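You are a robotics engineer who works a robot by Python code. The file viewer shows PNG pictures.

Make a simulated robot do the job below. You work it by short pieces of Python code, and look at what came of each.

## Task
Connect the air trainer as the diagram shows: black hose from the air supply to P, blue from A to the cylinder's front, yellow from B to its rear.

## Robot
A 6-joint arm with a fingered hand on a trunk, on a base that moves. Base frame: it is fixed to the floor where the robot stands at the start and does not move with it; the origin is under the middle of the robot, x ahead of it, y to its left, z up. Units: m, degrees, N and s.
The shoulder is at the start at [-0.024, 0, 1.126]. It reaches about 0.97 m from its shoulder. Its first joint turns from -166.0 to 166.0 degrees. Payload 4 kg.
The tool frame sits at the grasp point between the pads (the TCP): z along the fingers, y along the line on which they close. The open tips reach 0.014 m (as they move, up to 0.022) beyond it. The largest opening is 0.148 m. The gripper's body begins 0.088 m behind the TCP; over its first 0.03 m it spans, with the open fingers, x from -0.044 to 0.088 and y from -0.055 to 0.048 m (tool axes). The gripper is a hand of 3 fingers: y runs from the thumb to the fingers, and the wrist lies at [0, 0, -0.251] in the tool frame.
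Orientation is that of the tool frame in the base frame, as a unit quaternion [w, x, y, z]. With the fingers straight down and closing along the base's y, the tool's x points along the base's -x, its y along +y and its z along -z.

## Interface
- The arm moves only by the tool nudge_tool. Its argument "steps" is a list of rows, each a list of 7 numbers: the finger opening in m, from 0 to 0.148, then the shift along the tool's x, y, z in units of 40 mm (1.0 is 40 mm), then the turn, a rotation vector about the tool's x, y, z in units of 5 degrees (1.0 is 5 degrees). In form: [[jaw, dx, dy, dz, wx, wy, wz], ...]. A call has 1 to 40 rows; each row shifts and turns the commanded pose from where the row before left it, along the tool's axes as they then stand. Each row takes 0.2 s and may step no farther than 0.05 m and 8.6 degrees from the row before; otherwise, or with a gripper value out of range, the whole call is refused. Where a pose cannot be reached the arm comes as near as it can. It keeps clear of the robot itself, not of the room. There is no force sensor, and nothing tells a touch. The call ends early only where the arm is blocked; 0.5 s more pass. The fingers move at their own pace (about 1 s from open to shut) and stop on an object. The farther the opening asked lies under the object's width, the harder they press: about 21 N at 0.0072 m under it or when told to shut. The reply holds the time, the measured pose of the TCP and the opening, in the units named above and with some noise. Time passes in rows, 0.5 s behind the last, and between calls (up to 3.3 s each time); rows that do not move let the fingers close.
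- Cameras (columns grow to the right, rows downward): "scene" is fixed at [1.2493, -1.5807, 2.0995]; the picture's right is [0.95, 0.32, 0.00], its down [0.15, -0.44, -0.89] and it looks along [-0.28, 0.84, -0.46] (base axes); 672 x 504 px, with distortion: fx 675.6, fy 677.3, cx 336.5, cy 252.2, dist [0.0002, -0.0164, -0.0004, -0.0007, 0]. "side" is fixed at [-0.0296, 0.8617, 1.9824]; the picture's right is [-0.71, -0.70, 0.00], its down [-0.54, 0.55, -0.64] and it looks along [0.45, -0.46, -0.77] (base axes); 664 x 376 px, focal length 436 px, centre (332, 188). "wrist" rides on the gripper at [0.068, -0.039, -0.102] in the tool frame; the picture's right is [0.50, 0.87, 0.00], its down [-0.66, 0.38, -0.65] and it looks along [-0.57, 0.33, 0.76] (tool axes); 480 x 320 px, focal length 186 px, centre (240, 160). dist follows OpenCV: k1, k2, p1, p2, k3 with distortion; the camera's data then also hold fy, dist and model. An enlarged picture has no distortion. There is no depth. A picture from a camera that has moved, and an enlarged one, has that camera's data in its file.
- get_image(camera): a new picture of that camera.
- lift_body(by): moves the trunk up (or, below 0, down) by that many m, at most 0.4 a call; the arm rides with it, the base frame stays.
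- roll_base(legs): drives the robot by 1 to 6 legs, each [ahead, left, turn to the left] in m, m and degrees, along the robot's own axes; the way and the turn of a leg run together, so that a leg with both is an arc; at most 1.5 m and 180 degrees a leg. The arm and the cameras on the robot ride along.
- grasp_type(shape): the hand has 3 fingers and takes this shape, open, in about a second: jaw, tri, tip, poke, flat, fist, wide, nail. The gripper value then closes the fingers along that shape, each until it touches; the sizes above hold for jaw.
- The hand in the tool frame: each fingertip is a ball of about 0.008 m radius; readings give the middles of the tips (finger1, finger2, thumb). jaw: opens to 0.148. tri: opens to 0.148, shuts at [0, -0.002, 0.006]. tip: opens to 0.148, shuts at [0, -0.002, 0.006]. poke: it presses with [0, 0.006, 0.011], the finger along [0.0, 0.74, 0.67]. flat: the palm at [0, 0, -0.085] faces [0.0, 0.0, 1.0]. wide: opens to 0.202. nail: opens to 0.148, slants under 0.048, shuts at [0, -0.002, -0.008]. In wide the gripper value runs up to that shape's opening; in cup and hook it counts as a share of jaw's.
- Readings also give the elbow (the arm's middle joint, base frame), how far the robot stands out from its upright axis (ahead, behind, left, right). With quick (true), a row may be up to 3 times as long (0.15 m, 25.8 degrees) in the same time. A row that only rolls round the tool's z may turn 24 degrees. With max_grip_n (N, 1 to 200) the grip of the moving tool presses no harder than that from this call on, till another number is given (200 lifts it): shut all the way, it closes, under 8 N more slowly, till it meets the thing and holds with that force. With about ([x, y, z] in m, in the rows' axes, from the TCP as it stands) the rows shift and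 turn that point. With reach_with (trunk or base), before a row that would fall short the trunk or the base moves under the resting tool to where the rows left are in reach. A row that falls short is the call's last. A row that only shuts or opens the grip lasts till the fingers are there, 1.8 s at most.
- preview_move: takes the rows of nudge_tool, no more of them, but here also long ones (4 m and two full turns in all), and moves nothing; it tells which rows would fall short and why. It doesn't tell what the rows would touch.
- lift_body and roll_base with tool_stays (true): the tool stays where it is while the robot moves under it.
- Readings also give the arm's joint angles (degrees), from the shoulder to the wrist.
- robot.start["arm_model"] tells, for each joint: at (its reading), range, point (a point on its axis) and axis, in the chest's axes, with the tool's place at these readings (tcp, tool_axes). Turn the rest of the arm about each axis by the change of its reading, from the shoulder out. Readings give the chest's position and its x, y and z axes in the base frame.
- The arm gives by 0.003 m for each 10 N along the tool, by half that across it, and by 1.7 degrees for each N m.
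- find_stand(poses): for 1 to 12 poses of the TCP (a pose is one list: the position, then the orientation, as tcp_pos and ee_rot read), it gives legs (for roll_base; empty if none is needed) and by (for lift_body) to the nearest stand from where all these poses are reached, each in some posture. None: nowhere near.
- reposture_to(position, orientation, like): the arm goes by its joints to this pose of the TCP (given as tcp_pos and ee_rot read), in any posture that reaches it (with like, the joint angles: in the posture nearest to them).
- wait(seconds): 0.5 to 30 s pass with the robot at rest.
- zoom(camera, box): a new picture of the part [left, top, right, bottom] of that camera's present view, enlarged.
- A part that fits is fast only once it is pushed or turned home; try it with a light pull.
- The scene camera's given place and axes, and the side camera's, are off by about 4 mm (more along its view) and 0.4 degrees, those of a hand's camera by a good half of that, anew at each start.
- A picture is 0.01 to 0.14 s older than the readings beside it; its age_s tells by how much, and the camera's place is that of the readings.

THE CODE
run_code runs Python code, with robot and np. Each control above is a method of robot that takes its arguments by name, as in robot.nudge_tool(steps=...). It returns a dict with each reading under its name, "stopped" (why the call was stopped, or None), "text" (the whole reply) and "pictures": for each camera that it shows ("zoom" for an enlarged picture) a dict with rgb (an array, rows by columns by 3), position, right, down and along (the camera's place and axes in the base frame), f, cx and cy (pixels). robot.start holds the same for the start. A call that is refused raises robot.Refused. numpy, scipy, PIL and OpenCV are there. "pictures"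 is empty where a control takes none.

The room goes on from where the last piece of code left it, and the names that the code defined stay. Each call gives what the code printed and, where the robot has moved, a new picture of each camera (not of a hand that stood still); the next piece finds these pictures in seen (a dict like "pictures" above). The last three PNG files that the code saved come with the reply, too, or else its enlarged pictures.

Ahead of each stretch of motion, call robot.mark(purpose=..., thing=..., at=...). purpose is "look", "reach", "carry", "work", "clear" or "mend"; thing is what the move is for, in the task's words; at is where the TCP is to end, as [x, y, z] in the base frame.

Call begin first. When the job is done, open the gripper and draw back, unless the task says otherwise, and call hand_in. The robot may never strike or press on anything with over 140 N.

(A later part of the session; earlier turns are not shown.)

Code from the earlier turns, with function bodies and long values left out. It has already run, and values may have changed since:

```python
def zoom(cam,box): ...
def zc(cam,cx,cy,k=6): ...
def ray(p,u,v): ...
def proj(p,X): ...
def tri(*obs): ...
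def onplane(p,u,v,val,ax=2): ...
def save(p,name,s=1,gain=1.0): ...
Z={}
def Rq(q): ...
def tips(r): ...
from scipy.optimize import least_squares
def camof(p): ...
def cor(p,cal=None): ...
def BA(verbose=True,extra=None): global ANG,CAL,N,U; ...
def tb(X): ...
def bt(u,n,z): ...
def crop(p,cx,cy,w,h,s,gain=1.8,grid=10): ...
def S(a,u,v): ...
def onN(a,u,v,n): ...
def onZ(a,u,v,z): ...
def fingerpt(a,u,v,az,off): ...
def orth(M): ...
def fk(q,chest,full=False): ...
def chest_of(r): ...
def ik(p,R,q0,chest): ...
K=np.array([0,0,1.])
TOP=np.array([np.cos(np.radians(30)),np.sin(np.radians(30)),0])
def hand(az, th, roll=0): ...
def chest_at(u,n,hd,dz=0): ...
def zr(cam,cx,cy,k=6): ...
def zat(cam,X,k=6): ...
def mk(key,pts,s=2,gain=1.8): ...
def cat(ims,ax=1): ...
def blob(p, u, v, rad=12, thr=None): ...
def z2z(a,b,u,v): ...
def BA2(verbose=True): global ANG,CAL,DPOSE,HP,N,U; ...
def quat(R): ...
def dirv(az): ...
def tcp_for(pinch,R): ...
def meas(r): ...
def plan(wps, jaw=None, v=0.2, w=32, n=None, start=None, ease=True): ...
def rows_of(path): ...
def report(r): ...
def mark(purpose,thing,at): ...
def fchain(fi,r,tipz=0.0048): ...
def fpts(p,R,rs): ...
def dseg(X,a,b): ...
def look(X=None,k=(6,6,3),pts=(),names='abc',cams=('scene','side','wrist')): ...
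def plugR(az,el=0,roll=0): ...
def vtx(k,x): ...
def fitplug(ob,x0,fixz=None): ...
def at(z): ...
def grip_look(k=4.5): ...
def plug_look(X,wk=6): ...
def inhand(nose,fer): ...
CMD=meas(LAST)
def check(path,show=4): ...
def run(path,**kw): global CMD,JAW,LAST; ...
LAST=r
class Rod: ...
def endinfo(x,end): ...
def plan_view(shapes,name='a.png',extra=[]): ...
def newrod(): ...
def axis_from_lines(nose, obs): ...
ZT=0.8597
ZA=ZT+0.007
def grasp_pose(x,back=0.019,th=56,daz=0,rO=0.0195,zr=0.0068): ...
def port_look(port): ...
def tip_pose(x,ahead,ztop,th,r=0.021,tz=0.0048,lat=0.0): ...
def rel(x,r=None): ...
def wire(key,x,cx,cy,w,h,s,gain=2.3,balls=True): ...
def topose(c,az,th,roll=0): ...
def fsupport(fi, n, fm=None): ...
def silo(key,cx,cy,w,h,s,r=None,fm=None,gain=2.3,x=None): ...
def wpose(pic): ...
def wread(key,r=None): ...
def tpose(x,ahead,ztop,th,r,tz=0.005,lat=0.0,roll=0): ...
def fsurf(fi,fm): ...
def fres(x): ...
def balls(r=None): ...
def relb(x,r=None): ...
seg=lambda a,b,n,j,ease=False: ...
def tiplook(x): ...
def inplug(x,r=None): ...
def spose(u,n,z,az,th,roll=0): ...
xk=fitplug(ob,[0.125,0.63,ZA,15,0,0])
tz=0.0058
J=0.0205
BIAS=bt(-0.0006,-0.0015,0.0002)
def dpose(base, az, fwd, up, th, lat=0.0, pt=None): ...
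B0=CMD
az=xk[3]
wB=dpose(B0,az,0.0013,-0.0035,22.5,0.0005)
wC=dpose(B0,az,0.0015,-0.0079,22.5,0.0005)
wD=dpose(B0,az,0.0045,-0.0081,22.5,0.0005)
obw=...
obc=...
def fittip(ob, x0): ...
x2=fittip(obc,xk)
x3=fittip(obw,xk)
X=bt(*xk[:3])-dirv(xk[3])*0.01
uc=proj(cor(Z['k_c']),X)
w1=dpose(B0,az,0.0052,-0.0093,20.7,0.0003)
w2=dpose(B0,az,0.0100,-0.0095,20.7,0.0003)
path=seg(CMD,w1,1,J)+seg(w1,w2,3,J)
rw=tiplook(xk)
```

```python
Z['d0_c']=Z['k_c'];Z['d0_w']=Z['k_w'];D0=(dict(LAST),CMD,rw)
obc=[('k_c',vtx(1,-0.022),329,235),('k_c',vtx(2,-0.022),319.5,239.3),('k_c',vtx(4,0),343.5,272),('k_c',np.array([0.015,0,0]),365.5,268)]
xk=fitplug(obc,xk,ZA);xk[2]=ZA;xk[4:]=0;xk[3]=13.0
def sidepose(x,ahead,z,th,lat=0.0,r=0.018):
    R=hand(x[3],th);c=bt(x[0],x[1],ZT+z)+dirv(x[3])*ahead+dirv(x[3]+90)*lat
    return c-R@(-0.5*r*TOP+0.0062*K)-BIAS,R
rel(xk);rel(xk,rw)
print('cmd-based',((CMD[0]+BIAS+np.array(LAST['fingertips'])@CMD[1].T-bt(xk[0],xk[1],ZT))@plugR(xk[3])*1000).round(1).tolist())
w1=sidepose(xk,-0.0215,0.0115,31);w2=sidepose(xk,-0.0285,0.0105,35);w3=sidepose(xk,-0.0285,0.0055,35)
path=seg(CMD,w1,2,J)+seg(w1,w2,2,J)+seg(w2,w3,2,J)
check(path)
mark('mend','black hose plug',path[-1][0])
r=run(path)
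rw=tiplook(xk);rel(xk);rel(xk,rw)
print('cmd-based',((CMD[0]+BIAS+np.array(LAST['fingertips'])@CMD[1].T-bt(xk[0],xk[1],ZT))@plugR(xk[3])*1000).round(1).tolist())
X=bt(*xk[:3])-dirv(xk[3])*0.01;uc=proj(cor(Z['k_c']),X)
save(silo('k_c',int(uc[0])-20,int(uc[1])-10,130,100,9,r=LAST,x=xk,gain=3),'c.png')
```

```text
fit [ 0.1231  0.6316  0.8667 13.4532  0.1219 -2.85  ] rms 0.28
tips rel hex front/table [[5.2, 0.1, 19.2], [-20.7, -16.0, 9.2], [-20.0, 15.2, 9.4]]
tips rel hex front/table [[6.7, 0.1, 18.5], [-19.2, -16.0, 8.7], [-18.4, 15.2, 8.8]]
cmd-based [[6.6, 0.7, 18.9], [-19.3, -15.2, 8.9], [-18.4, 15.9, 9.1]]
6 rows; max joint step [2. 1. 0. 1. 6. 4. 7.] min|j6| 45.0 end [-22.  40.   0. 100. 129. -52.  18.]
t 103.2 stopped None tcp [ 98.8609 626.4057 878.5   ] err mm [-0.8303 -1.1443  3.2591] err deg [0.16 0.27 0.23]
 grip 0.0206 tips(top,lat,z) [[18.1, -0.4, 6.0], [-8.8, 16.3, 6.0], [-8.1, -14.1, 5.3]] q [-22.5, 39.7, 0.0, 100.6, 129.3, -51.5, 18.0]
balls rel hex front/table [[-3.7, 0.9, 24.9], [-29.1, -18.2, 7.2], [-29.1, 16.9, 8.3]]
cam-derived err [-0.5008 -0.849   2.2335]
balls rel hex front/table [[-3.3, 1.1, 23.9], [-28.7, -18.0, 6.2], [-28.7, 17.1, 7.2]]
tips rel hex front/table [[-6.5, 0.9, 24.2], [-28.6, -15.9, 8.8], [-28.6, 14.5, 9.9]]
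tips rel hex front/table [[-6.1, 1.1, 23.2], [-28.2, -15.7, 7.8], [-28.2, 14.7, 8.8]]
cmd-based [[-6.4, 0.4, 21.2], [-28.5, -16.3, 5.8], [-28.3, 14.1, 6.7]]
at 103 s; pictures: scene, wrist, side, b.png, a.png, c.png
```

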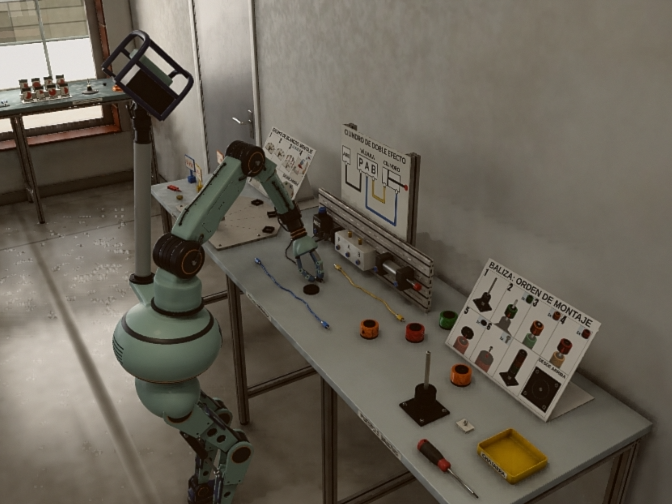

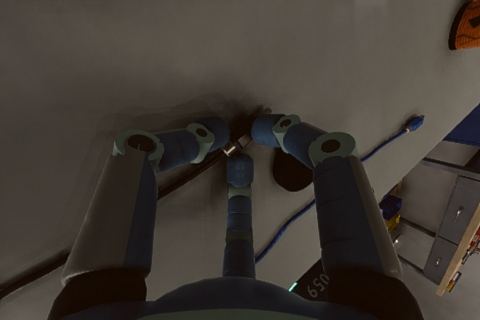

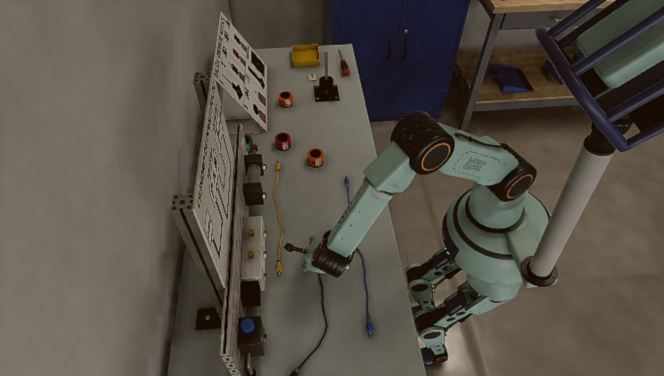

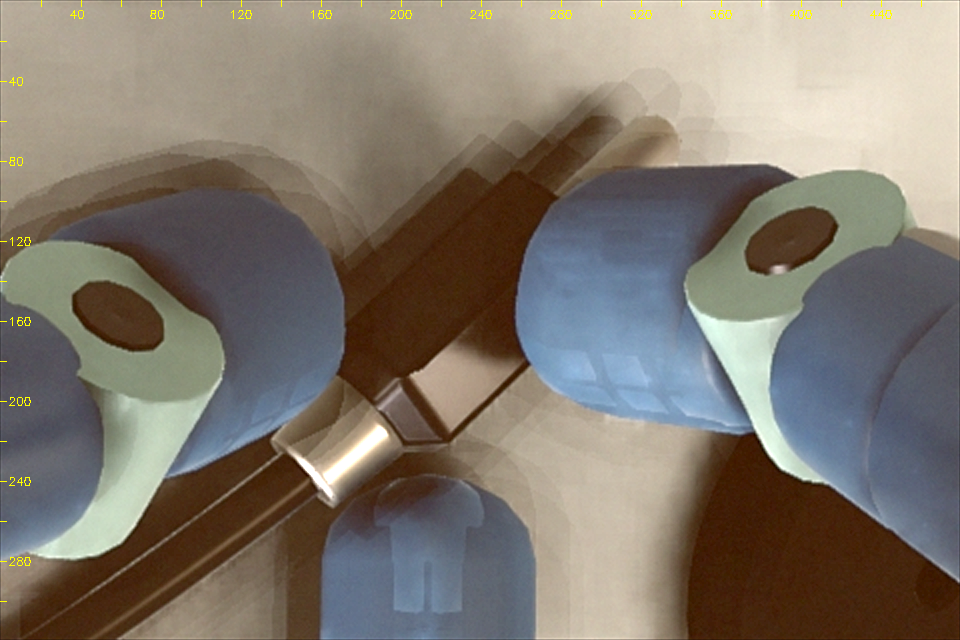

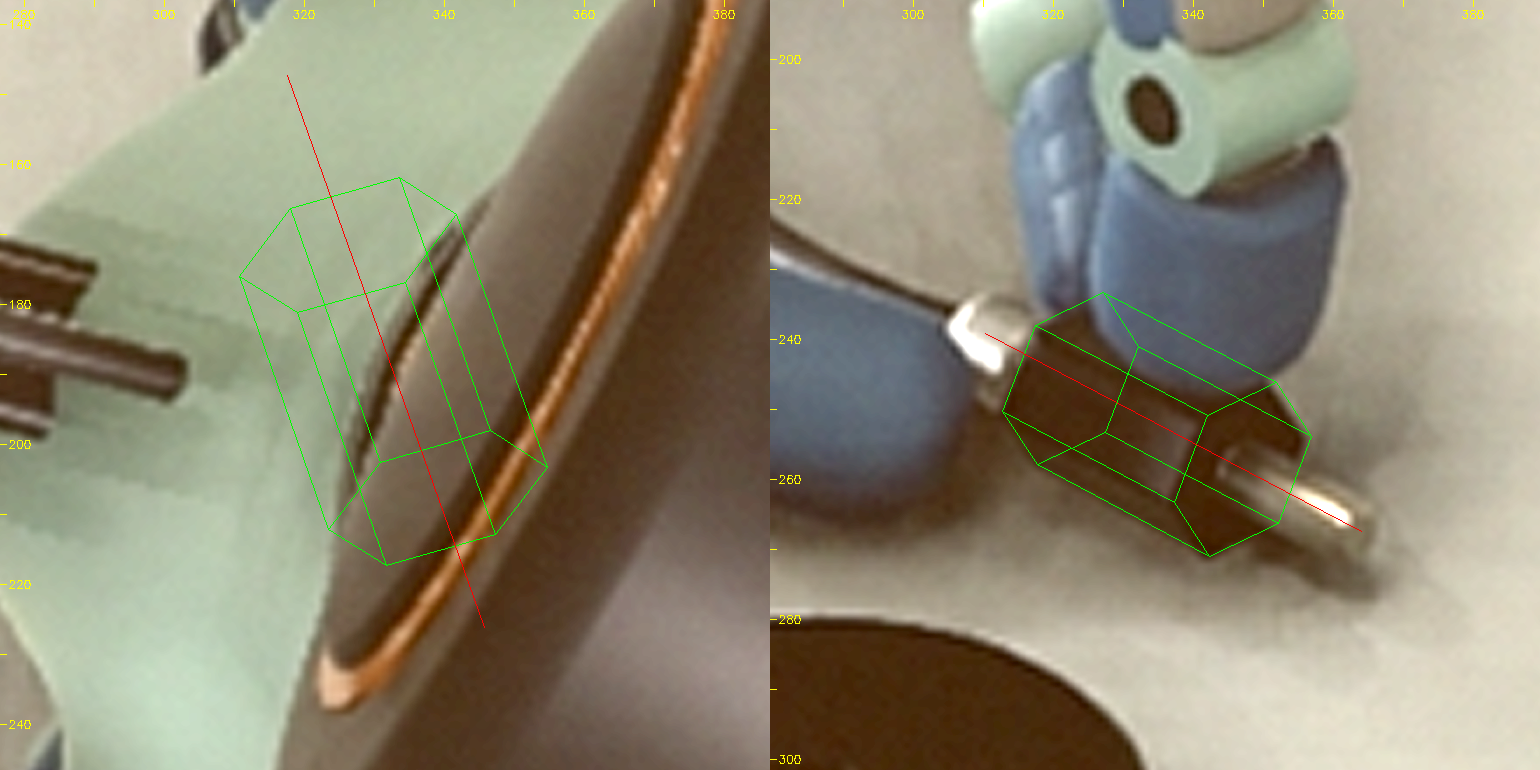

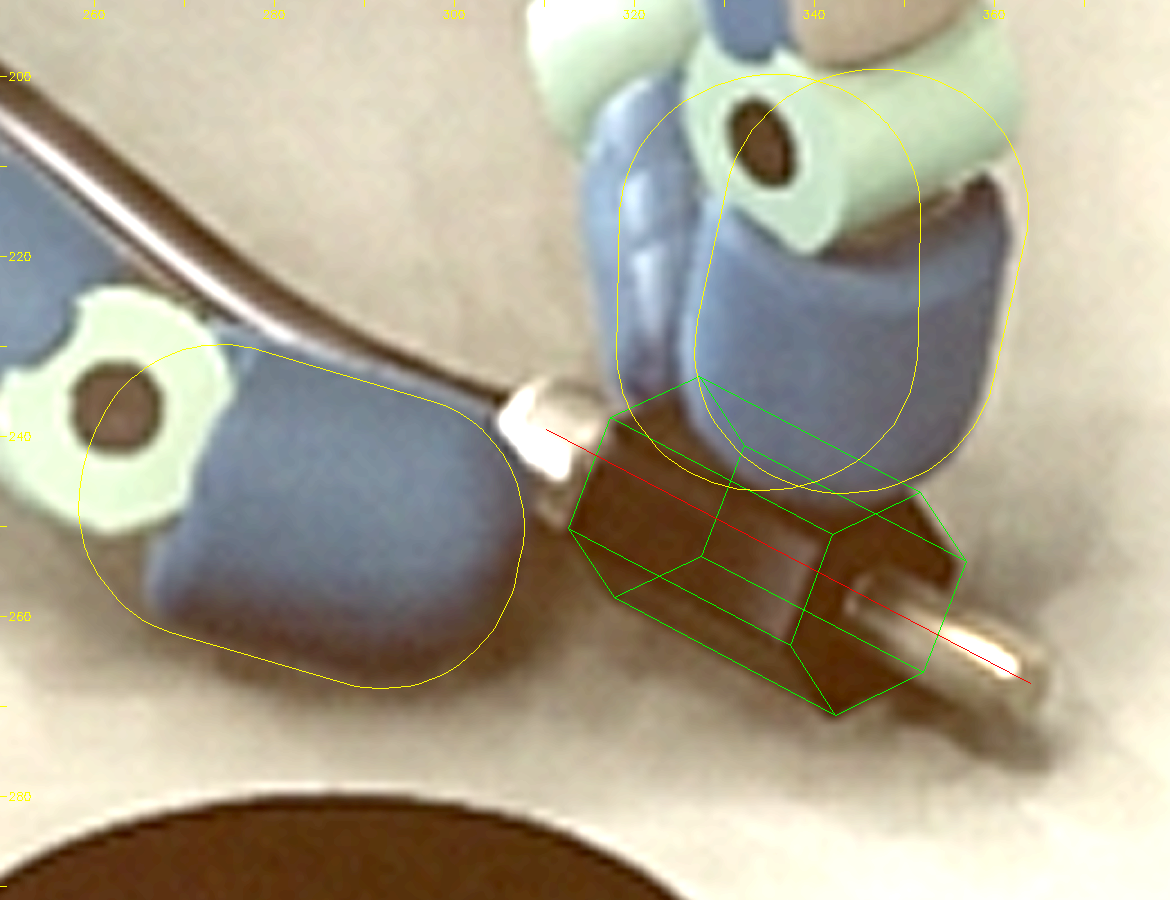

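```python
obc=[('k_c',vtx(1,0),350,246),('k_c',vtx(3,0),336,262),('k_c',vtx(4,0),341,270),('k_c',vtx(0,0),355.5,253.5),('k_c',np.array([0.015,0,0]),363.3,266.5)]
xk=fitplug(obc,xk,ZA);xk[2]=ZA;xk[4:]=0;xk[3]=13.0
rel(xk)
w1=sidepose(xk,-0.0275,0.0070,28,lat=0.0);w2=sidepose(xk,-0.0255,0.0068,28,lat=0.0)
print(tb(w1[0]-CMD[0])*1000)
path=seg(CMD,w1,3,J)+seg(w1,w2,2,J)
check(path)
mark('mend','black hose plug',path[-1][0])
r=run(path)
rw=tiplook(xk);rel(xk);rel(xk,rw)
```

```text
fit [ 0.1219  0.6313  0.8667 14.4776  0.0171 -1.7291] rms 0.27
tips rel hex front/table [[-5.3, 0.9, 24.2], [-27.4, -15.9, 8.8], [-27.3, 14.5, 9.9]]
[0.9675 0.2118 0.9586]
5 rows; max joint step [1. 1. 0. 0. 2. 2. 3.] min|j6| 46.0 end [-19.  38.   0. 101. 136. -46.  10.]
t 104.5 stopped None tcp [101.5624 625.6627 878.2   ] err mm [-1.0451 -2.549   2.2005] err deg [-0.1   0.22  0.21]
 grip 0.0225 tips(top,lat,z) [[18.1, -0.2, 4.7], [-9.5, 15.5, 4.7], [-9.2, -15.0, 4.8]] q [-19.4, 37.3, 0.0, 101.7, 135.8, -46.1, 10.2]
balls rel hex front/table [[-0.0, -0.6, 23.2], [-28.0, -18.8, 8.4], [-27.9, 16.4, 8.4]]
cam-derived err [-1.2361 -1.7957  1.4529]
balls rel hex front/table [[-0.1, 0.2, 22.4], [-28.0, -18.1, 7.7], [-27.9, 17.1, 7.7]]
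tips rel hex front/table [[-2.9, -0.7, 22.8], [-27.3, -16.5, 9.9], [-27.1, 14.0, 9.9]]
tips rel hex front/table [[-2.9, 0.2, 22.0], [-27.3, -15.7, 9.2], [-27.2, 14.8, 9.2]]
at 105 s; pictures: scene, wrist, side, b.png, a.png
```

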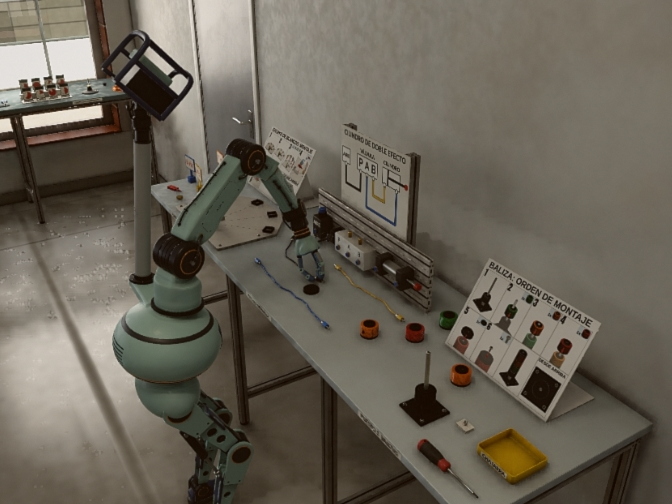

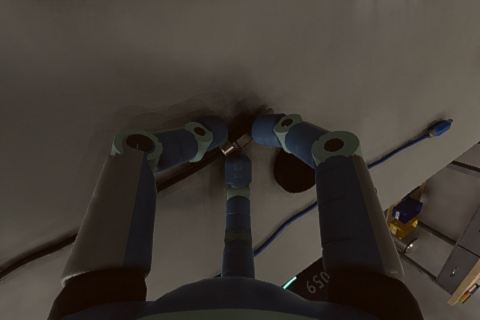

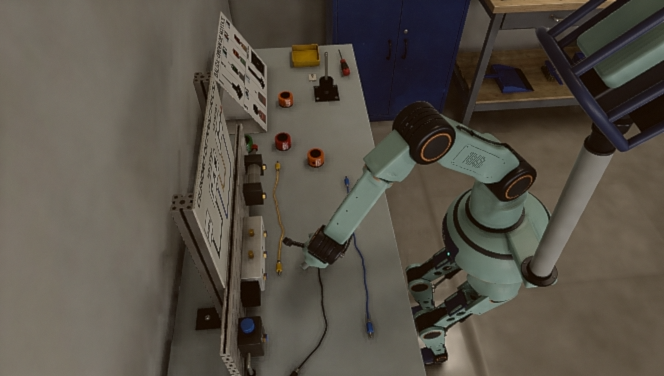

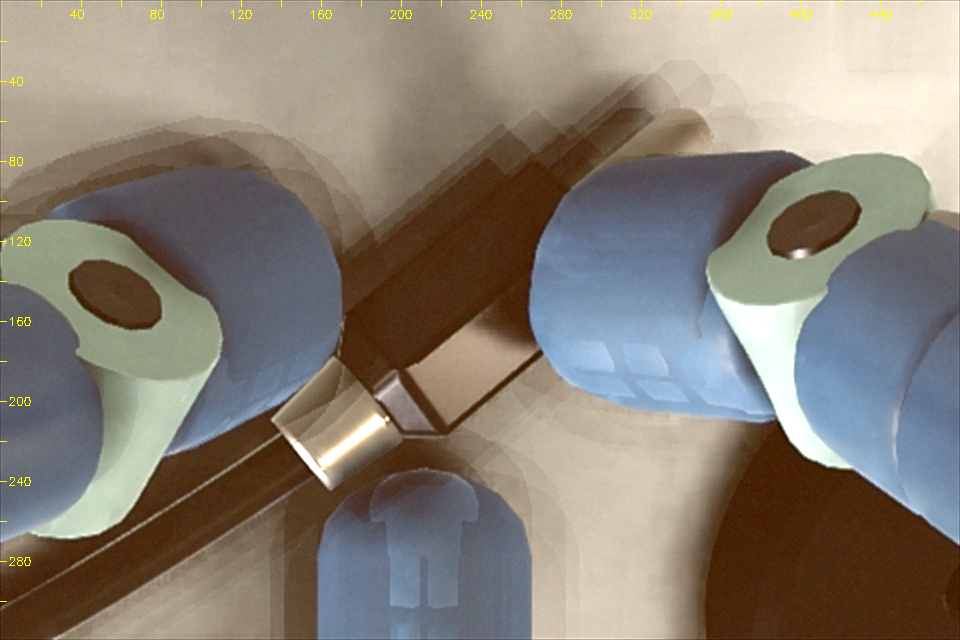

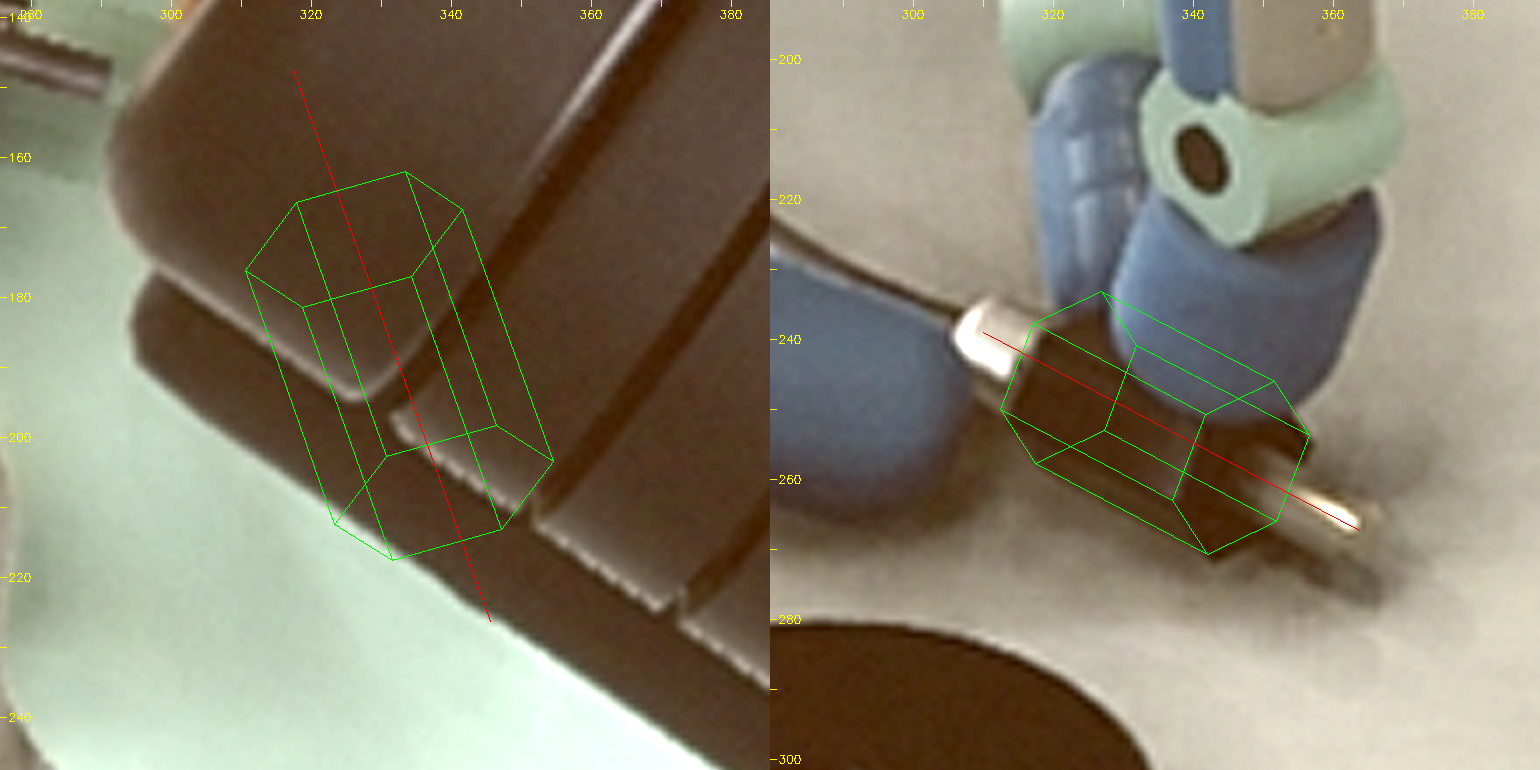

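```python
xk[0]+=0.0010*np.cos(np.radians(13));xk[1]+=0.0010*np.sin(np.radians(13))
print('cmd-based',((CMD[0]+BIAS+np.array(LAST['fingertips'])@CMD[1].T-bt(xk[0],xk[1],ZT))@plugR(xk[3])*1000).round(1).tolist())
B0=CMD;az=13.0
w1=dpose(B0,az,0.0,-0.0003,24.3,0.0005);w2=dpose(B0,az,0.0018,-0.0005,24.3,0.0005)
path=seg(CMD,w1,2,J)+seg(w1,w2,2,J)
check(path)
mark('mend','black hose plug',path[-1][0])
r=run(path)
rw=tiplook(xk);rel(xk);rel(xk,rw)
```

```text
cmd-based [[-3.2, 0.2, 20.9], [-27.7, -15.5, 7.9], [-27.4, 15.0, 7.9]]
4 rows; max joint step [1. 1. 0. 1. 2. 1. 2.] min|j6| 44.0 end [-17.  37.   0. 101. 140. -44.   5.]
t 105.8 stopped None tcp [103.483  626.4819 881.4   ] err mm [-0.5943 -2.5823  4.6922] err deg [ 0.02 -0.24  0.19]
 grip 0.0201 tips(top,lat,z) [[17.3, 0.2, 6.1], [-9.0, 15.6, 6.2], [-9.9, -17.6, 7.1]] q [-17.9, 36.3, 0.0, 101.9, 139.6, -44.1, 5.9]
balls rel hex front/table [[1.1, -0.7, 23.5], [-26.5, -18.5, 10.9], [-27.0, 19.3, 9.6]]
cam-derived err [-2.8644 -1.9958  3.6245]
balls rel hex front/table [[-1.0, 0.5, 22.5], [-28.5, -17.4, 9.8], [-29.2, 20.4, 8.6]]
tips rel hex front/table [[-1.8, -0.7, 23.3], [-25.6, -16.2, 12.3], [-26.2, 17.0, 11.1]]
tips rel hex front/table [[-3.9, 0.4, 22.3], [-27.7, -15.1, 11.2], [-28.3, 18.1, 10.1]]
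at 106 s; pictures: scene, wrist, side, b.png, a.png
```

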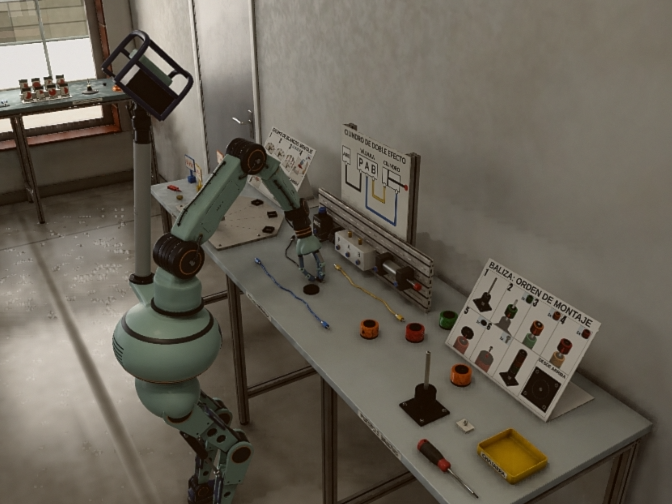

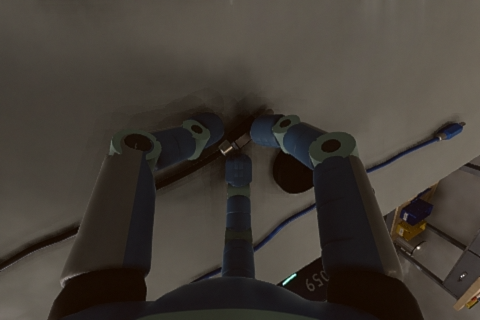

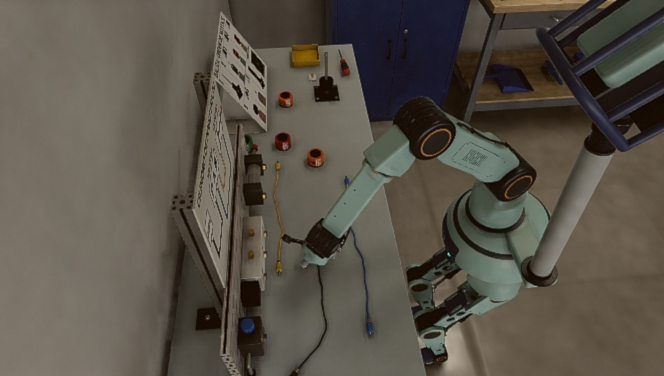

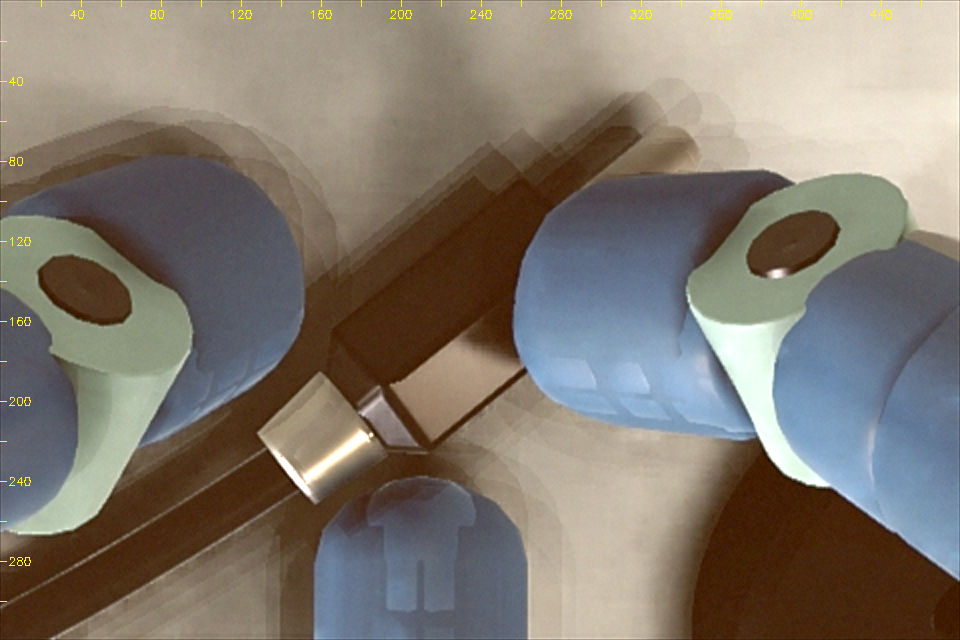

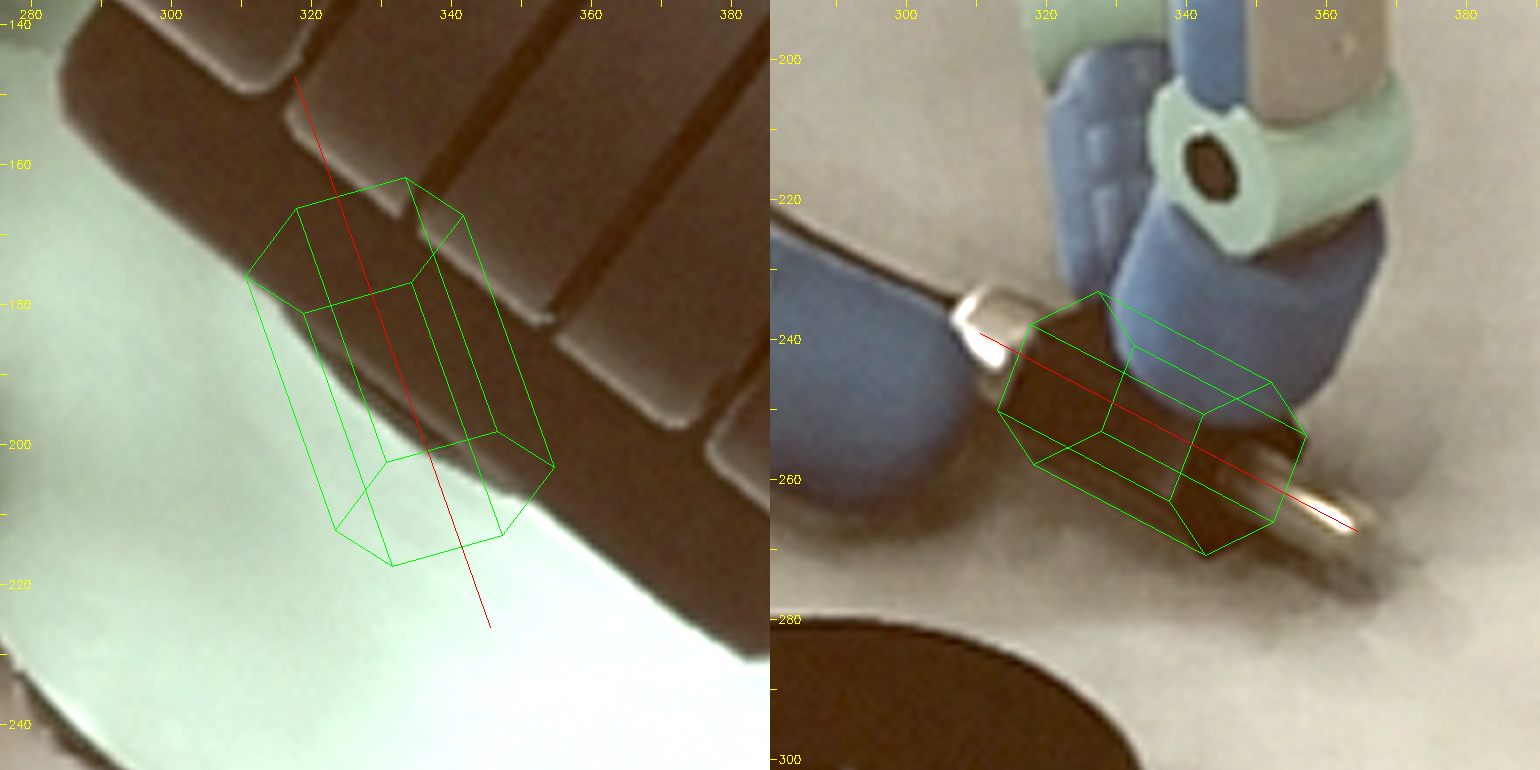

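```python
w3=dpose(B0,az,0.0063,0.0004,25.5,0.0005)
path=seg(CMD,w3,4,J)
check(path)
mark('mend','black hose plug',path[-1][0])
r=run(path)
rw=tiplook(xk);rel(xk);rel(xk,rw)
```

```text
4 rows; max joint step [0. 1. 0. 1. 0. 0. 0.] min|j6| 44.0 end [-17.  37.   0. 101. 138. -44.   7.]
t 106.9 stopped None tcp [107.555  629.0932 879.4   ] err mm [-0.9543 -0.9942  2.1853] err deg [-0.14  0.42  0.31]
 grip 0.0201 tips(top,lat,z) [[18.0, -0.2, 6.2], [-9.0, 15.6, 6.2], [-9.4, -15.9, 6.2]] q [-17.5, 36.6, 0.0, 101.8, 138.8, -44.1, 6.2]
balls rel hex front/table [[6.3, 1.4, 21.9], [-21.8, -16.9, 8.8], [-22.3, 19.3, 8.6]]
cam-derived err [-2.4709 -1.8336  3.0654]
balls rel hex front/table [[4.6, 0.9, 22.9], [-23.4, -17.4, 9.7], [-24.0, 18.8, 9.4]]
tips rel hex front/table [[3.4, 1.4, 21.7], [-21.0, -14.6, 10.3], [-21.5, 17.0, 10.1]]
tips rel hex front/table [[1.7, 0.9, 22.6], [-22.7, -15.0, 11.2], [-23.1, 16.5, 10.9]]
at 107 s; pictures: scene, wrist, side, b.png, a.png
```

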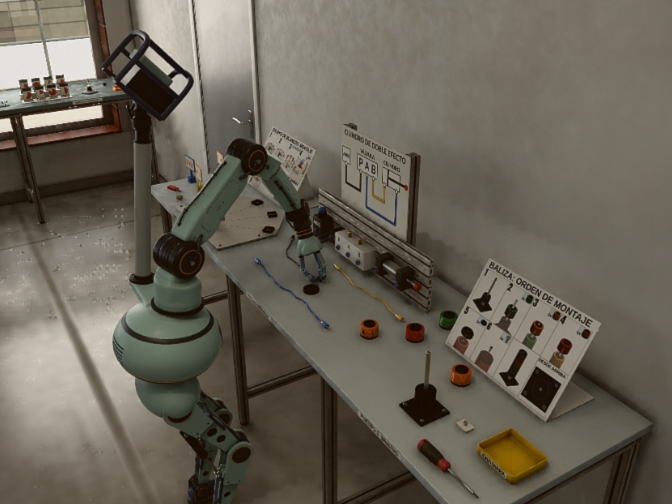

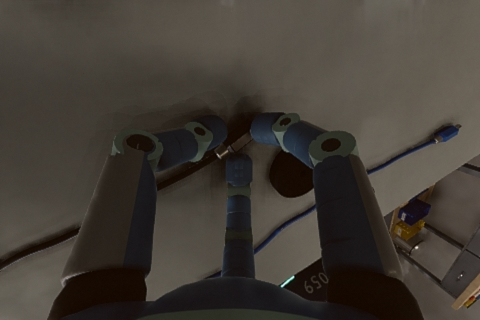

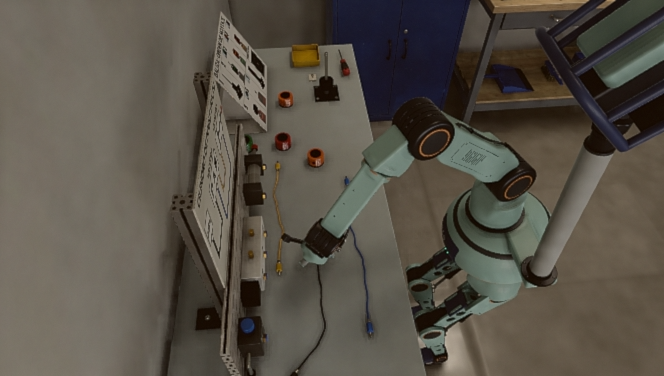

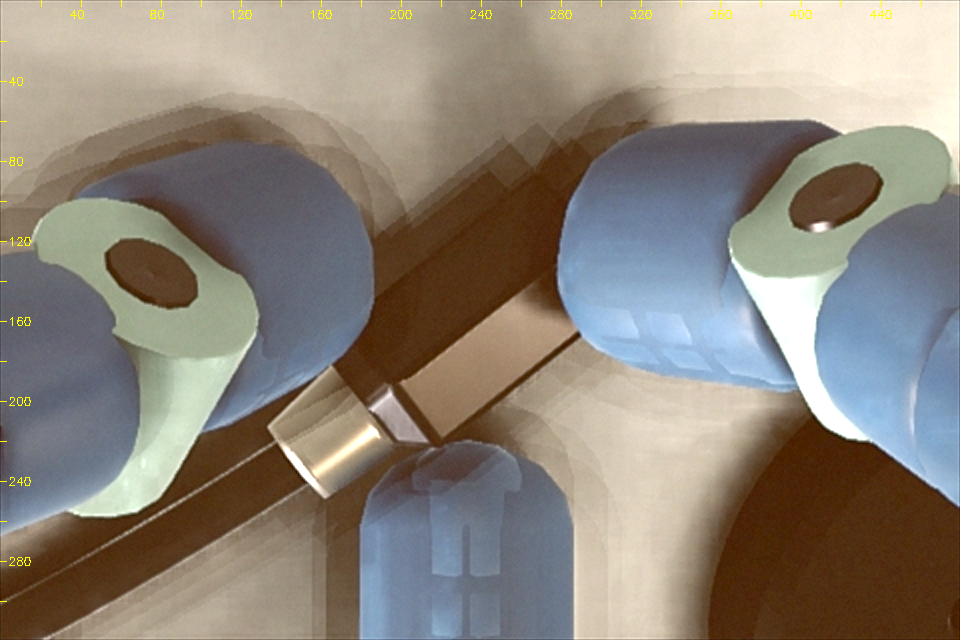

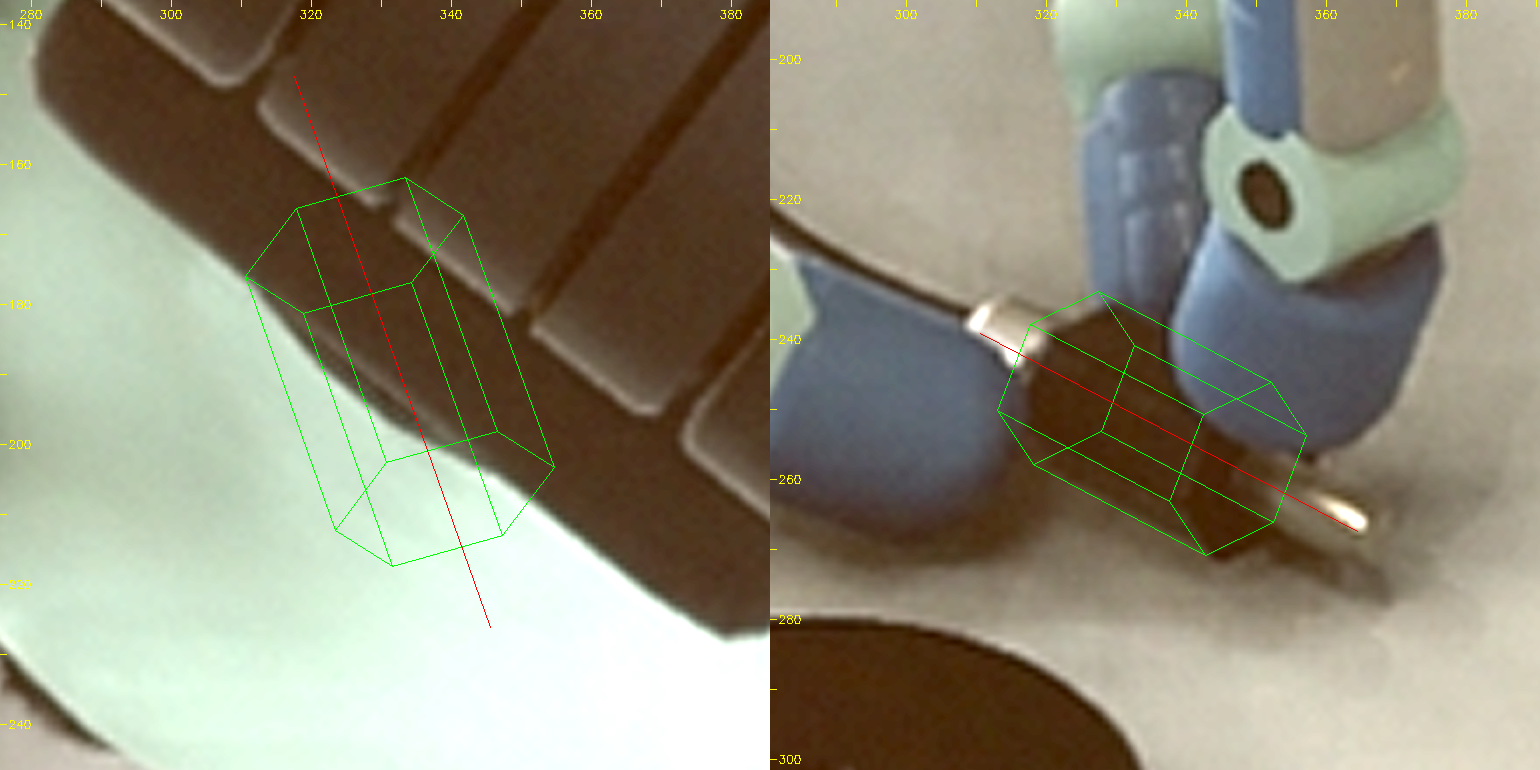

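```python
def mpose(base,az,r0,r1,fwd,up,th,lat=0.0):
    # top fingertip (radius r0 in pose base, r1 afterwards) moves by (fwd,lat,up)
    c=base[0]+base[1]@(r0*TOP+0.0058*K)+dirv(az)*fwd+dirv(az+90)*lat+K*up;R=hand(az,th)
    return c-R@(r1*TOP+0.0058*K),R
B1=CMD;J2=0.025
w1=mpose(B1,az,0.018,0.02025,0.0022,-0.0002,22.5,-0.0004);w2=mpose(B1,az,0.018,0.02025,0.0032,-0.0004,22.5,-0.0004)
path=seg(CMD,w1,2,J2)+seg(w1,w2,1,J2)
check(path)
mark('mend','black hose plug',path[-1][0])
r=run(path)
rw=tiplook(xk);rel(xk);rel(xk,rw)
```

```text
3 rows; max joint step [1. 0. 0. 0. 2. 1. 2.] min|j6| 42.0 end [-16.  36.   0. 102. 142. -42.   3.]
t 107.9 stopped None tcp [108.2975 628.6706 878.5   ] err mm [-1.291  -1.2555  1.5619] err deg [-0.01  0.27  0.19]
 grip 0.027 tips(top,lat,z) [[20.5, -0.3, 6.2], [-10.5, 18.6, 4.9], [-9.7, -17.5, 5.1]] q [-16.1, 35.9, 0.0, 102.1, 142.3, -42.3, 2.2]
balls rel hex front/table [[9.3, 0.9, 20.9], [-23.5, -20.5, 8.8], [-22.8, 20.3, 9.0]]
cam-derived err [-0.0694 -1.5332  1.4233]
balls rel hex front/table [[10.4, 0.3, 20.8], [-22.4, -21.1, 8.8], [-21.7, 19.8, 8.8]]
tips rel hex front/table [[6.4, 0.9, 20.8], [-22.7, -18.2, 10.3], [-22.0, 18.0, 10.4]]
tips rel hex front/table [[7.6, 0.3, 20.7], [-21.5, -18.7, 10.2], [-20.8, 17.4, 10.3]]
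at 108 s; pictures: scene, wrist, side, b.png, a.png
```

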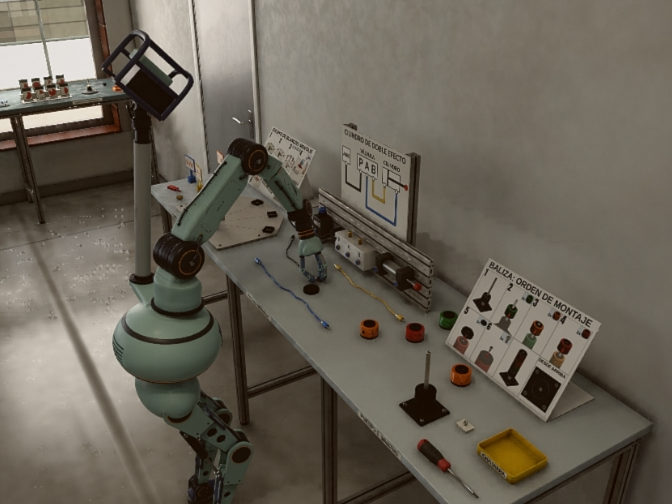

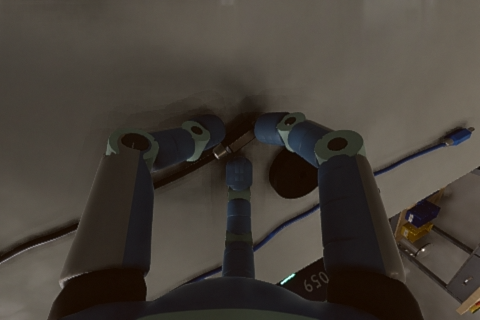

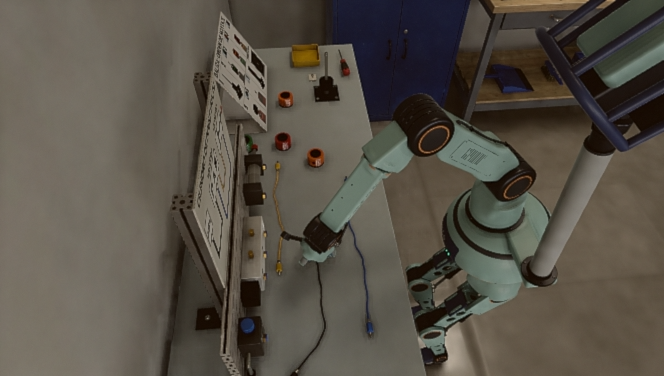

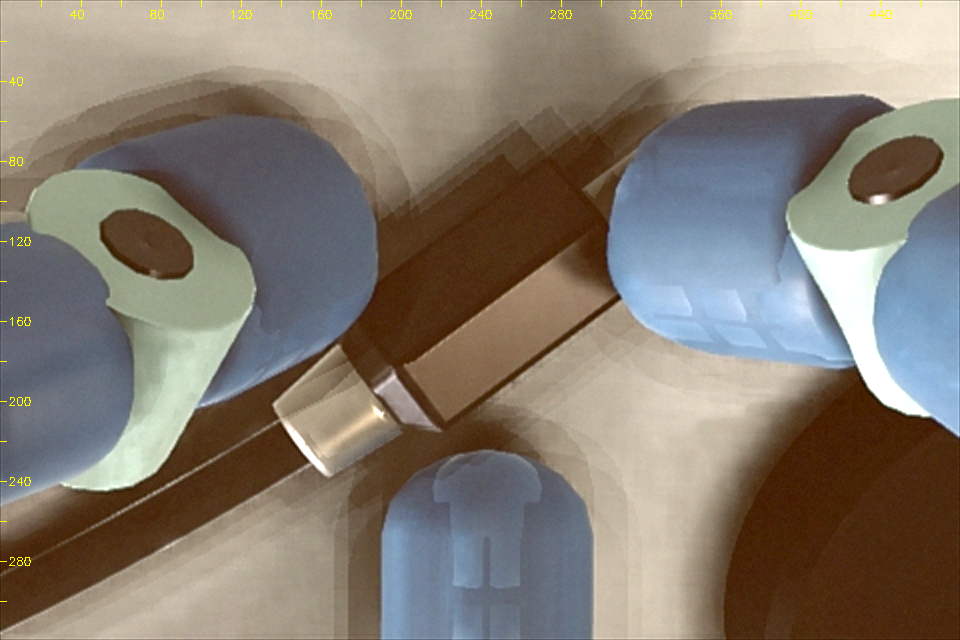

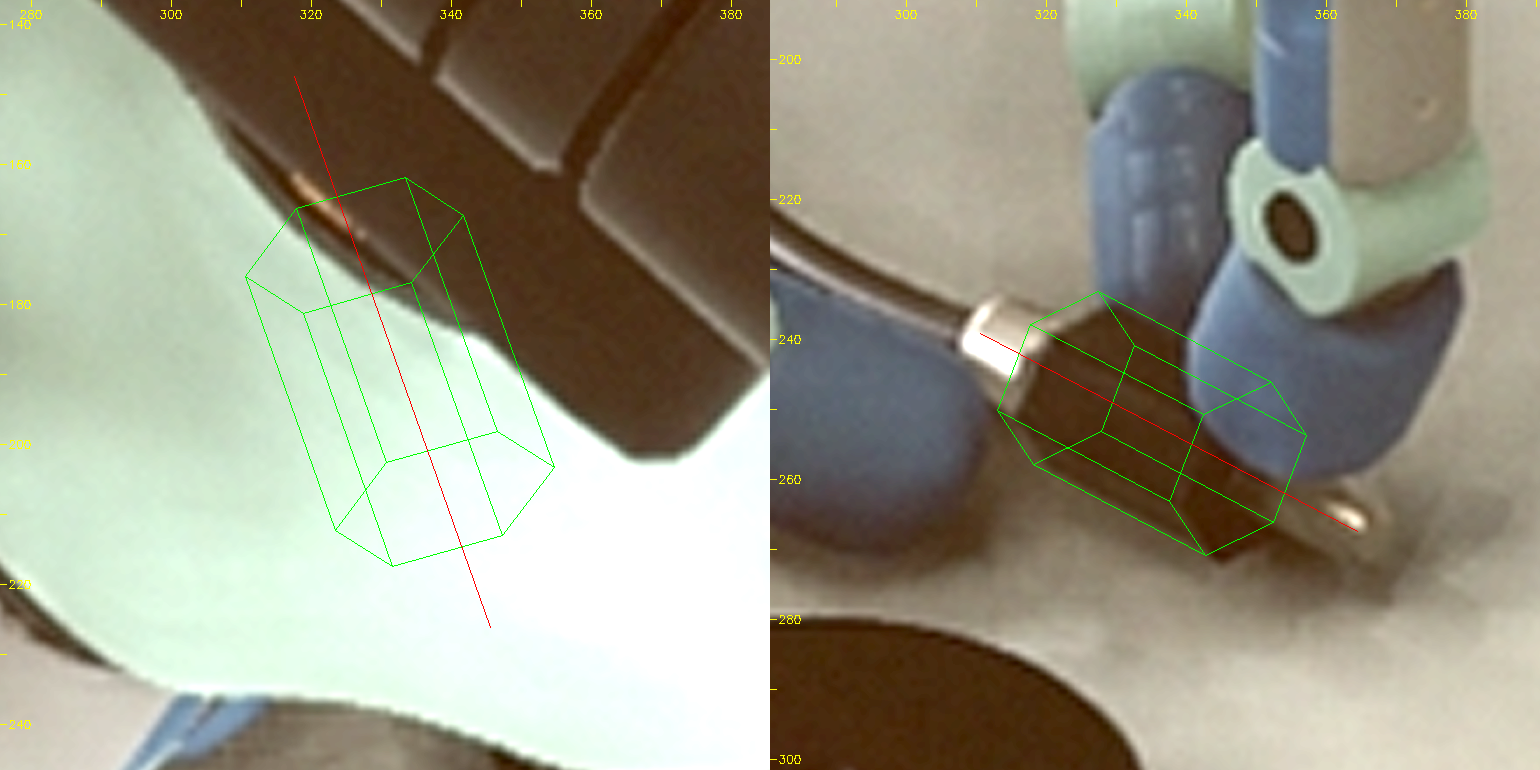

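```python
obc=[('k_c',vtx(1,-0.022),330.5,234.7),('k_c',vtx(2,-0.022),320.3,239.3),('k_c',vtx(3,-0.022),315.5,251.5),('k_c',vtx(4,0),345,272),('k_c',vtx(3,0),340.5,264.5),('k_c',np.array([0.015,0,0]),367.5,268.5)]
xk=fitplug(obc,xk,ZA);xk[2]=ZA;xk[4:]=0;xk[3]=13.0
obw=[('k_w',vtx(0,0),274,78),('k_w',vtx(1,0),301,110),('k_w',vtx(1,-0.022),198,183),('k_w',vtx(2,-0.022),222,215),('k_w',np.array([-0.033,0,0]),150,220)]
x3=fitplug(obw,xk,ZA);rel(x3,rw);rel(xk);rel(xk,rw)
print('cmd-based',((CMD[0]+BIAS+np.array(LAST['fingertips'])@CMD[1].T-bt(xk[0],xk[1],ZT))@plugR(xk[3])*1000).round(1).tolist())
rr=0.0203
w1=tpose(xk,0.0088,0.0178,18,rr,tz);w2=tpose(xk,0.0132,0.0128,9.5,rr,tz)
path=[(p,R,J2) for p,R,_ in plan([w1,w2],n=6)]
check(path)
mark('mend','black hose plug',path[-1][0])
r=run(path)
rw=tiplook(xk);rel(xk);rel(xk,rw)
```

```text
fit [ 0.1253  0.6321  0.8667 13.579   0.0214 -1.3666] rms 0.17
fit [ 0.1259  0.6332  0.8665 12.7628 -0.0449  0.7238] rms 0.73
tips rel hex front/table [[4.3, -0.6, 20.7], [-24.7, -19.7, 10.2], [-24.2, 16.4, 10.3]]
tips rel hex front/table [[4.0, 0.8, 20.8], [-25.1, -18.2, 10.3], [-24.4, 17.9, 10.4]]
tips rel hex front/table [[5.1, 0.3, 20.7], [-24.0, -18.8, 10.2], [-23.3, 17.4, 10.3]]
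cmd-based [[4.6, 0.3, 19.6], [-24.5, -18.6, 8.9], [-23.7, 17.6, 9.0]]
PROBLEM 5 [0.1183 0.6319 0.8747] [ -9.  35.   0. 101. 162. -37. -20.] 1.4909558938253258e-15
6 rows; max joint step [2. 0. 0. 0. 5. 2. 6.] min|j6| 37.0 end [ -9.  35.   0. 101. 162. -37. -20.]
Traceback (most recent call last):
  File "code104", line 9, in <module>
    check(path)
    ~~~~~^^^^^^
  File "code45", line 12, in check
    if bad: raise RuntimeError('path faulted')
            ^^^^^^^^^^^^^^^^^^^^^^^^^^^^^^^^^^
RuntimeError: path faulted
at 108 s; pictures: none, as the robot has not moved
```

```python
w2=tpose(xk,0.0132,0.0128,10.5,rr,tz)
path=[(p,R,J2) for p,R,_ in plan([w1,w2],n=6)]
check(path)
mark('mend','black hose plug',path[-1][0])
r=run(path)
rw=tiplook(xk);rel(xk);rel(xk,rw)
```

```text
6 rows; max joint step [2. 0. 0. 0. 5. 1. 5.] min|j6| 37.0 end [ -9.  35.   0. 101. 160. -37. -18.]
t 109.4 stopped None tcp [116.8762 630.0905 877.1   ] err mm [-1.3673 -1.7866  2.7965] err deg [-0.02  0.4   0.48]
 grip 0.0244 tips(top,lat,z) [[21.4, 0.2, 5.7], [-10.5, 17.3, 6.1], [-9.9, -17.6, 5.6]] q [-9.6, 34.2, 0.0, 102.2, 160.6, -36.8, -18.9]
balls rel hex front/table [[16.3, -0.1, 15.0], [-18.9, -19.8, 8.3], [-18.7, 19.8, 8.9]]
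cam-derived err [-0.2595 -1.4723  3.0097]
balls rel hex front/table [[17.4, -0.1, 15.3], [-17.7, -19.7, 8.5], [-17.6, 19.8, 9.2]]
tips rel hex front/table [[13.4, -0.2, 15.5], [-17.7, -17.4, 9.5], [-17.6, 17.4, 10.2]]
tips rel hex front/table [[14.6, -0.1, 15.8], [-16.6, -17.3, 9.7], [-16.4, 17.5, 10.4]]
at 110 s; pictures: scene, wrist, side, b.png, a.png
```

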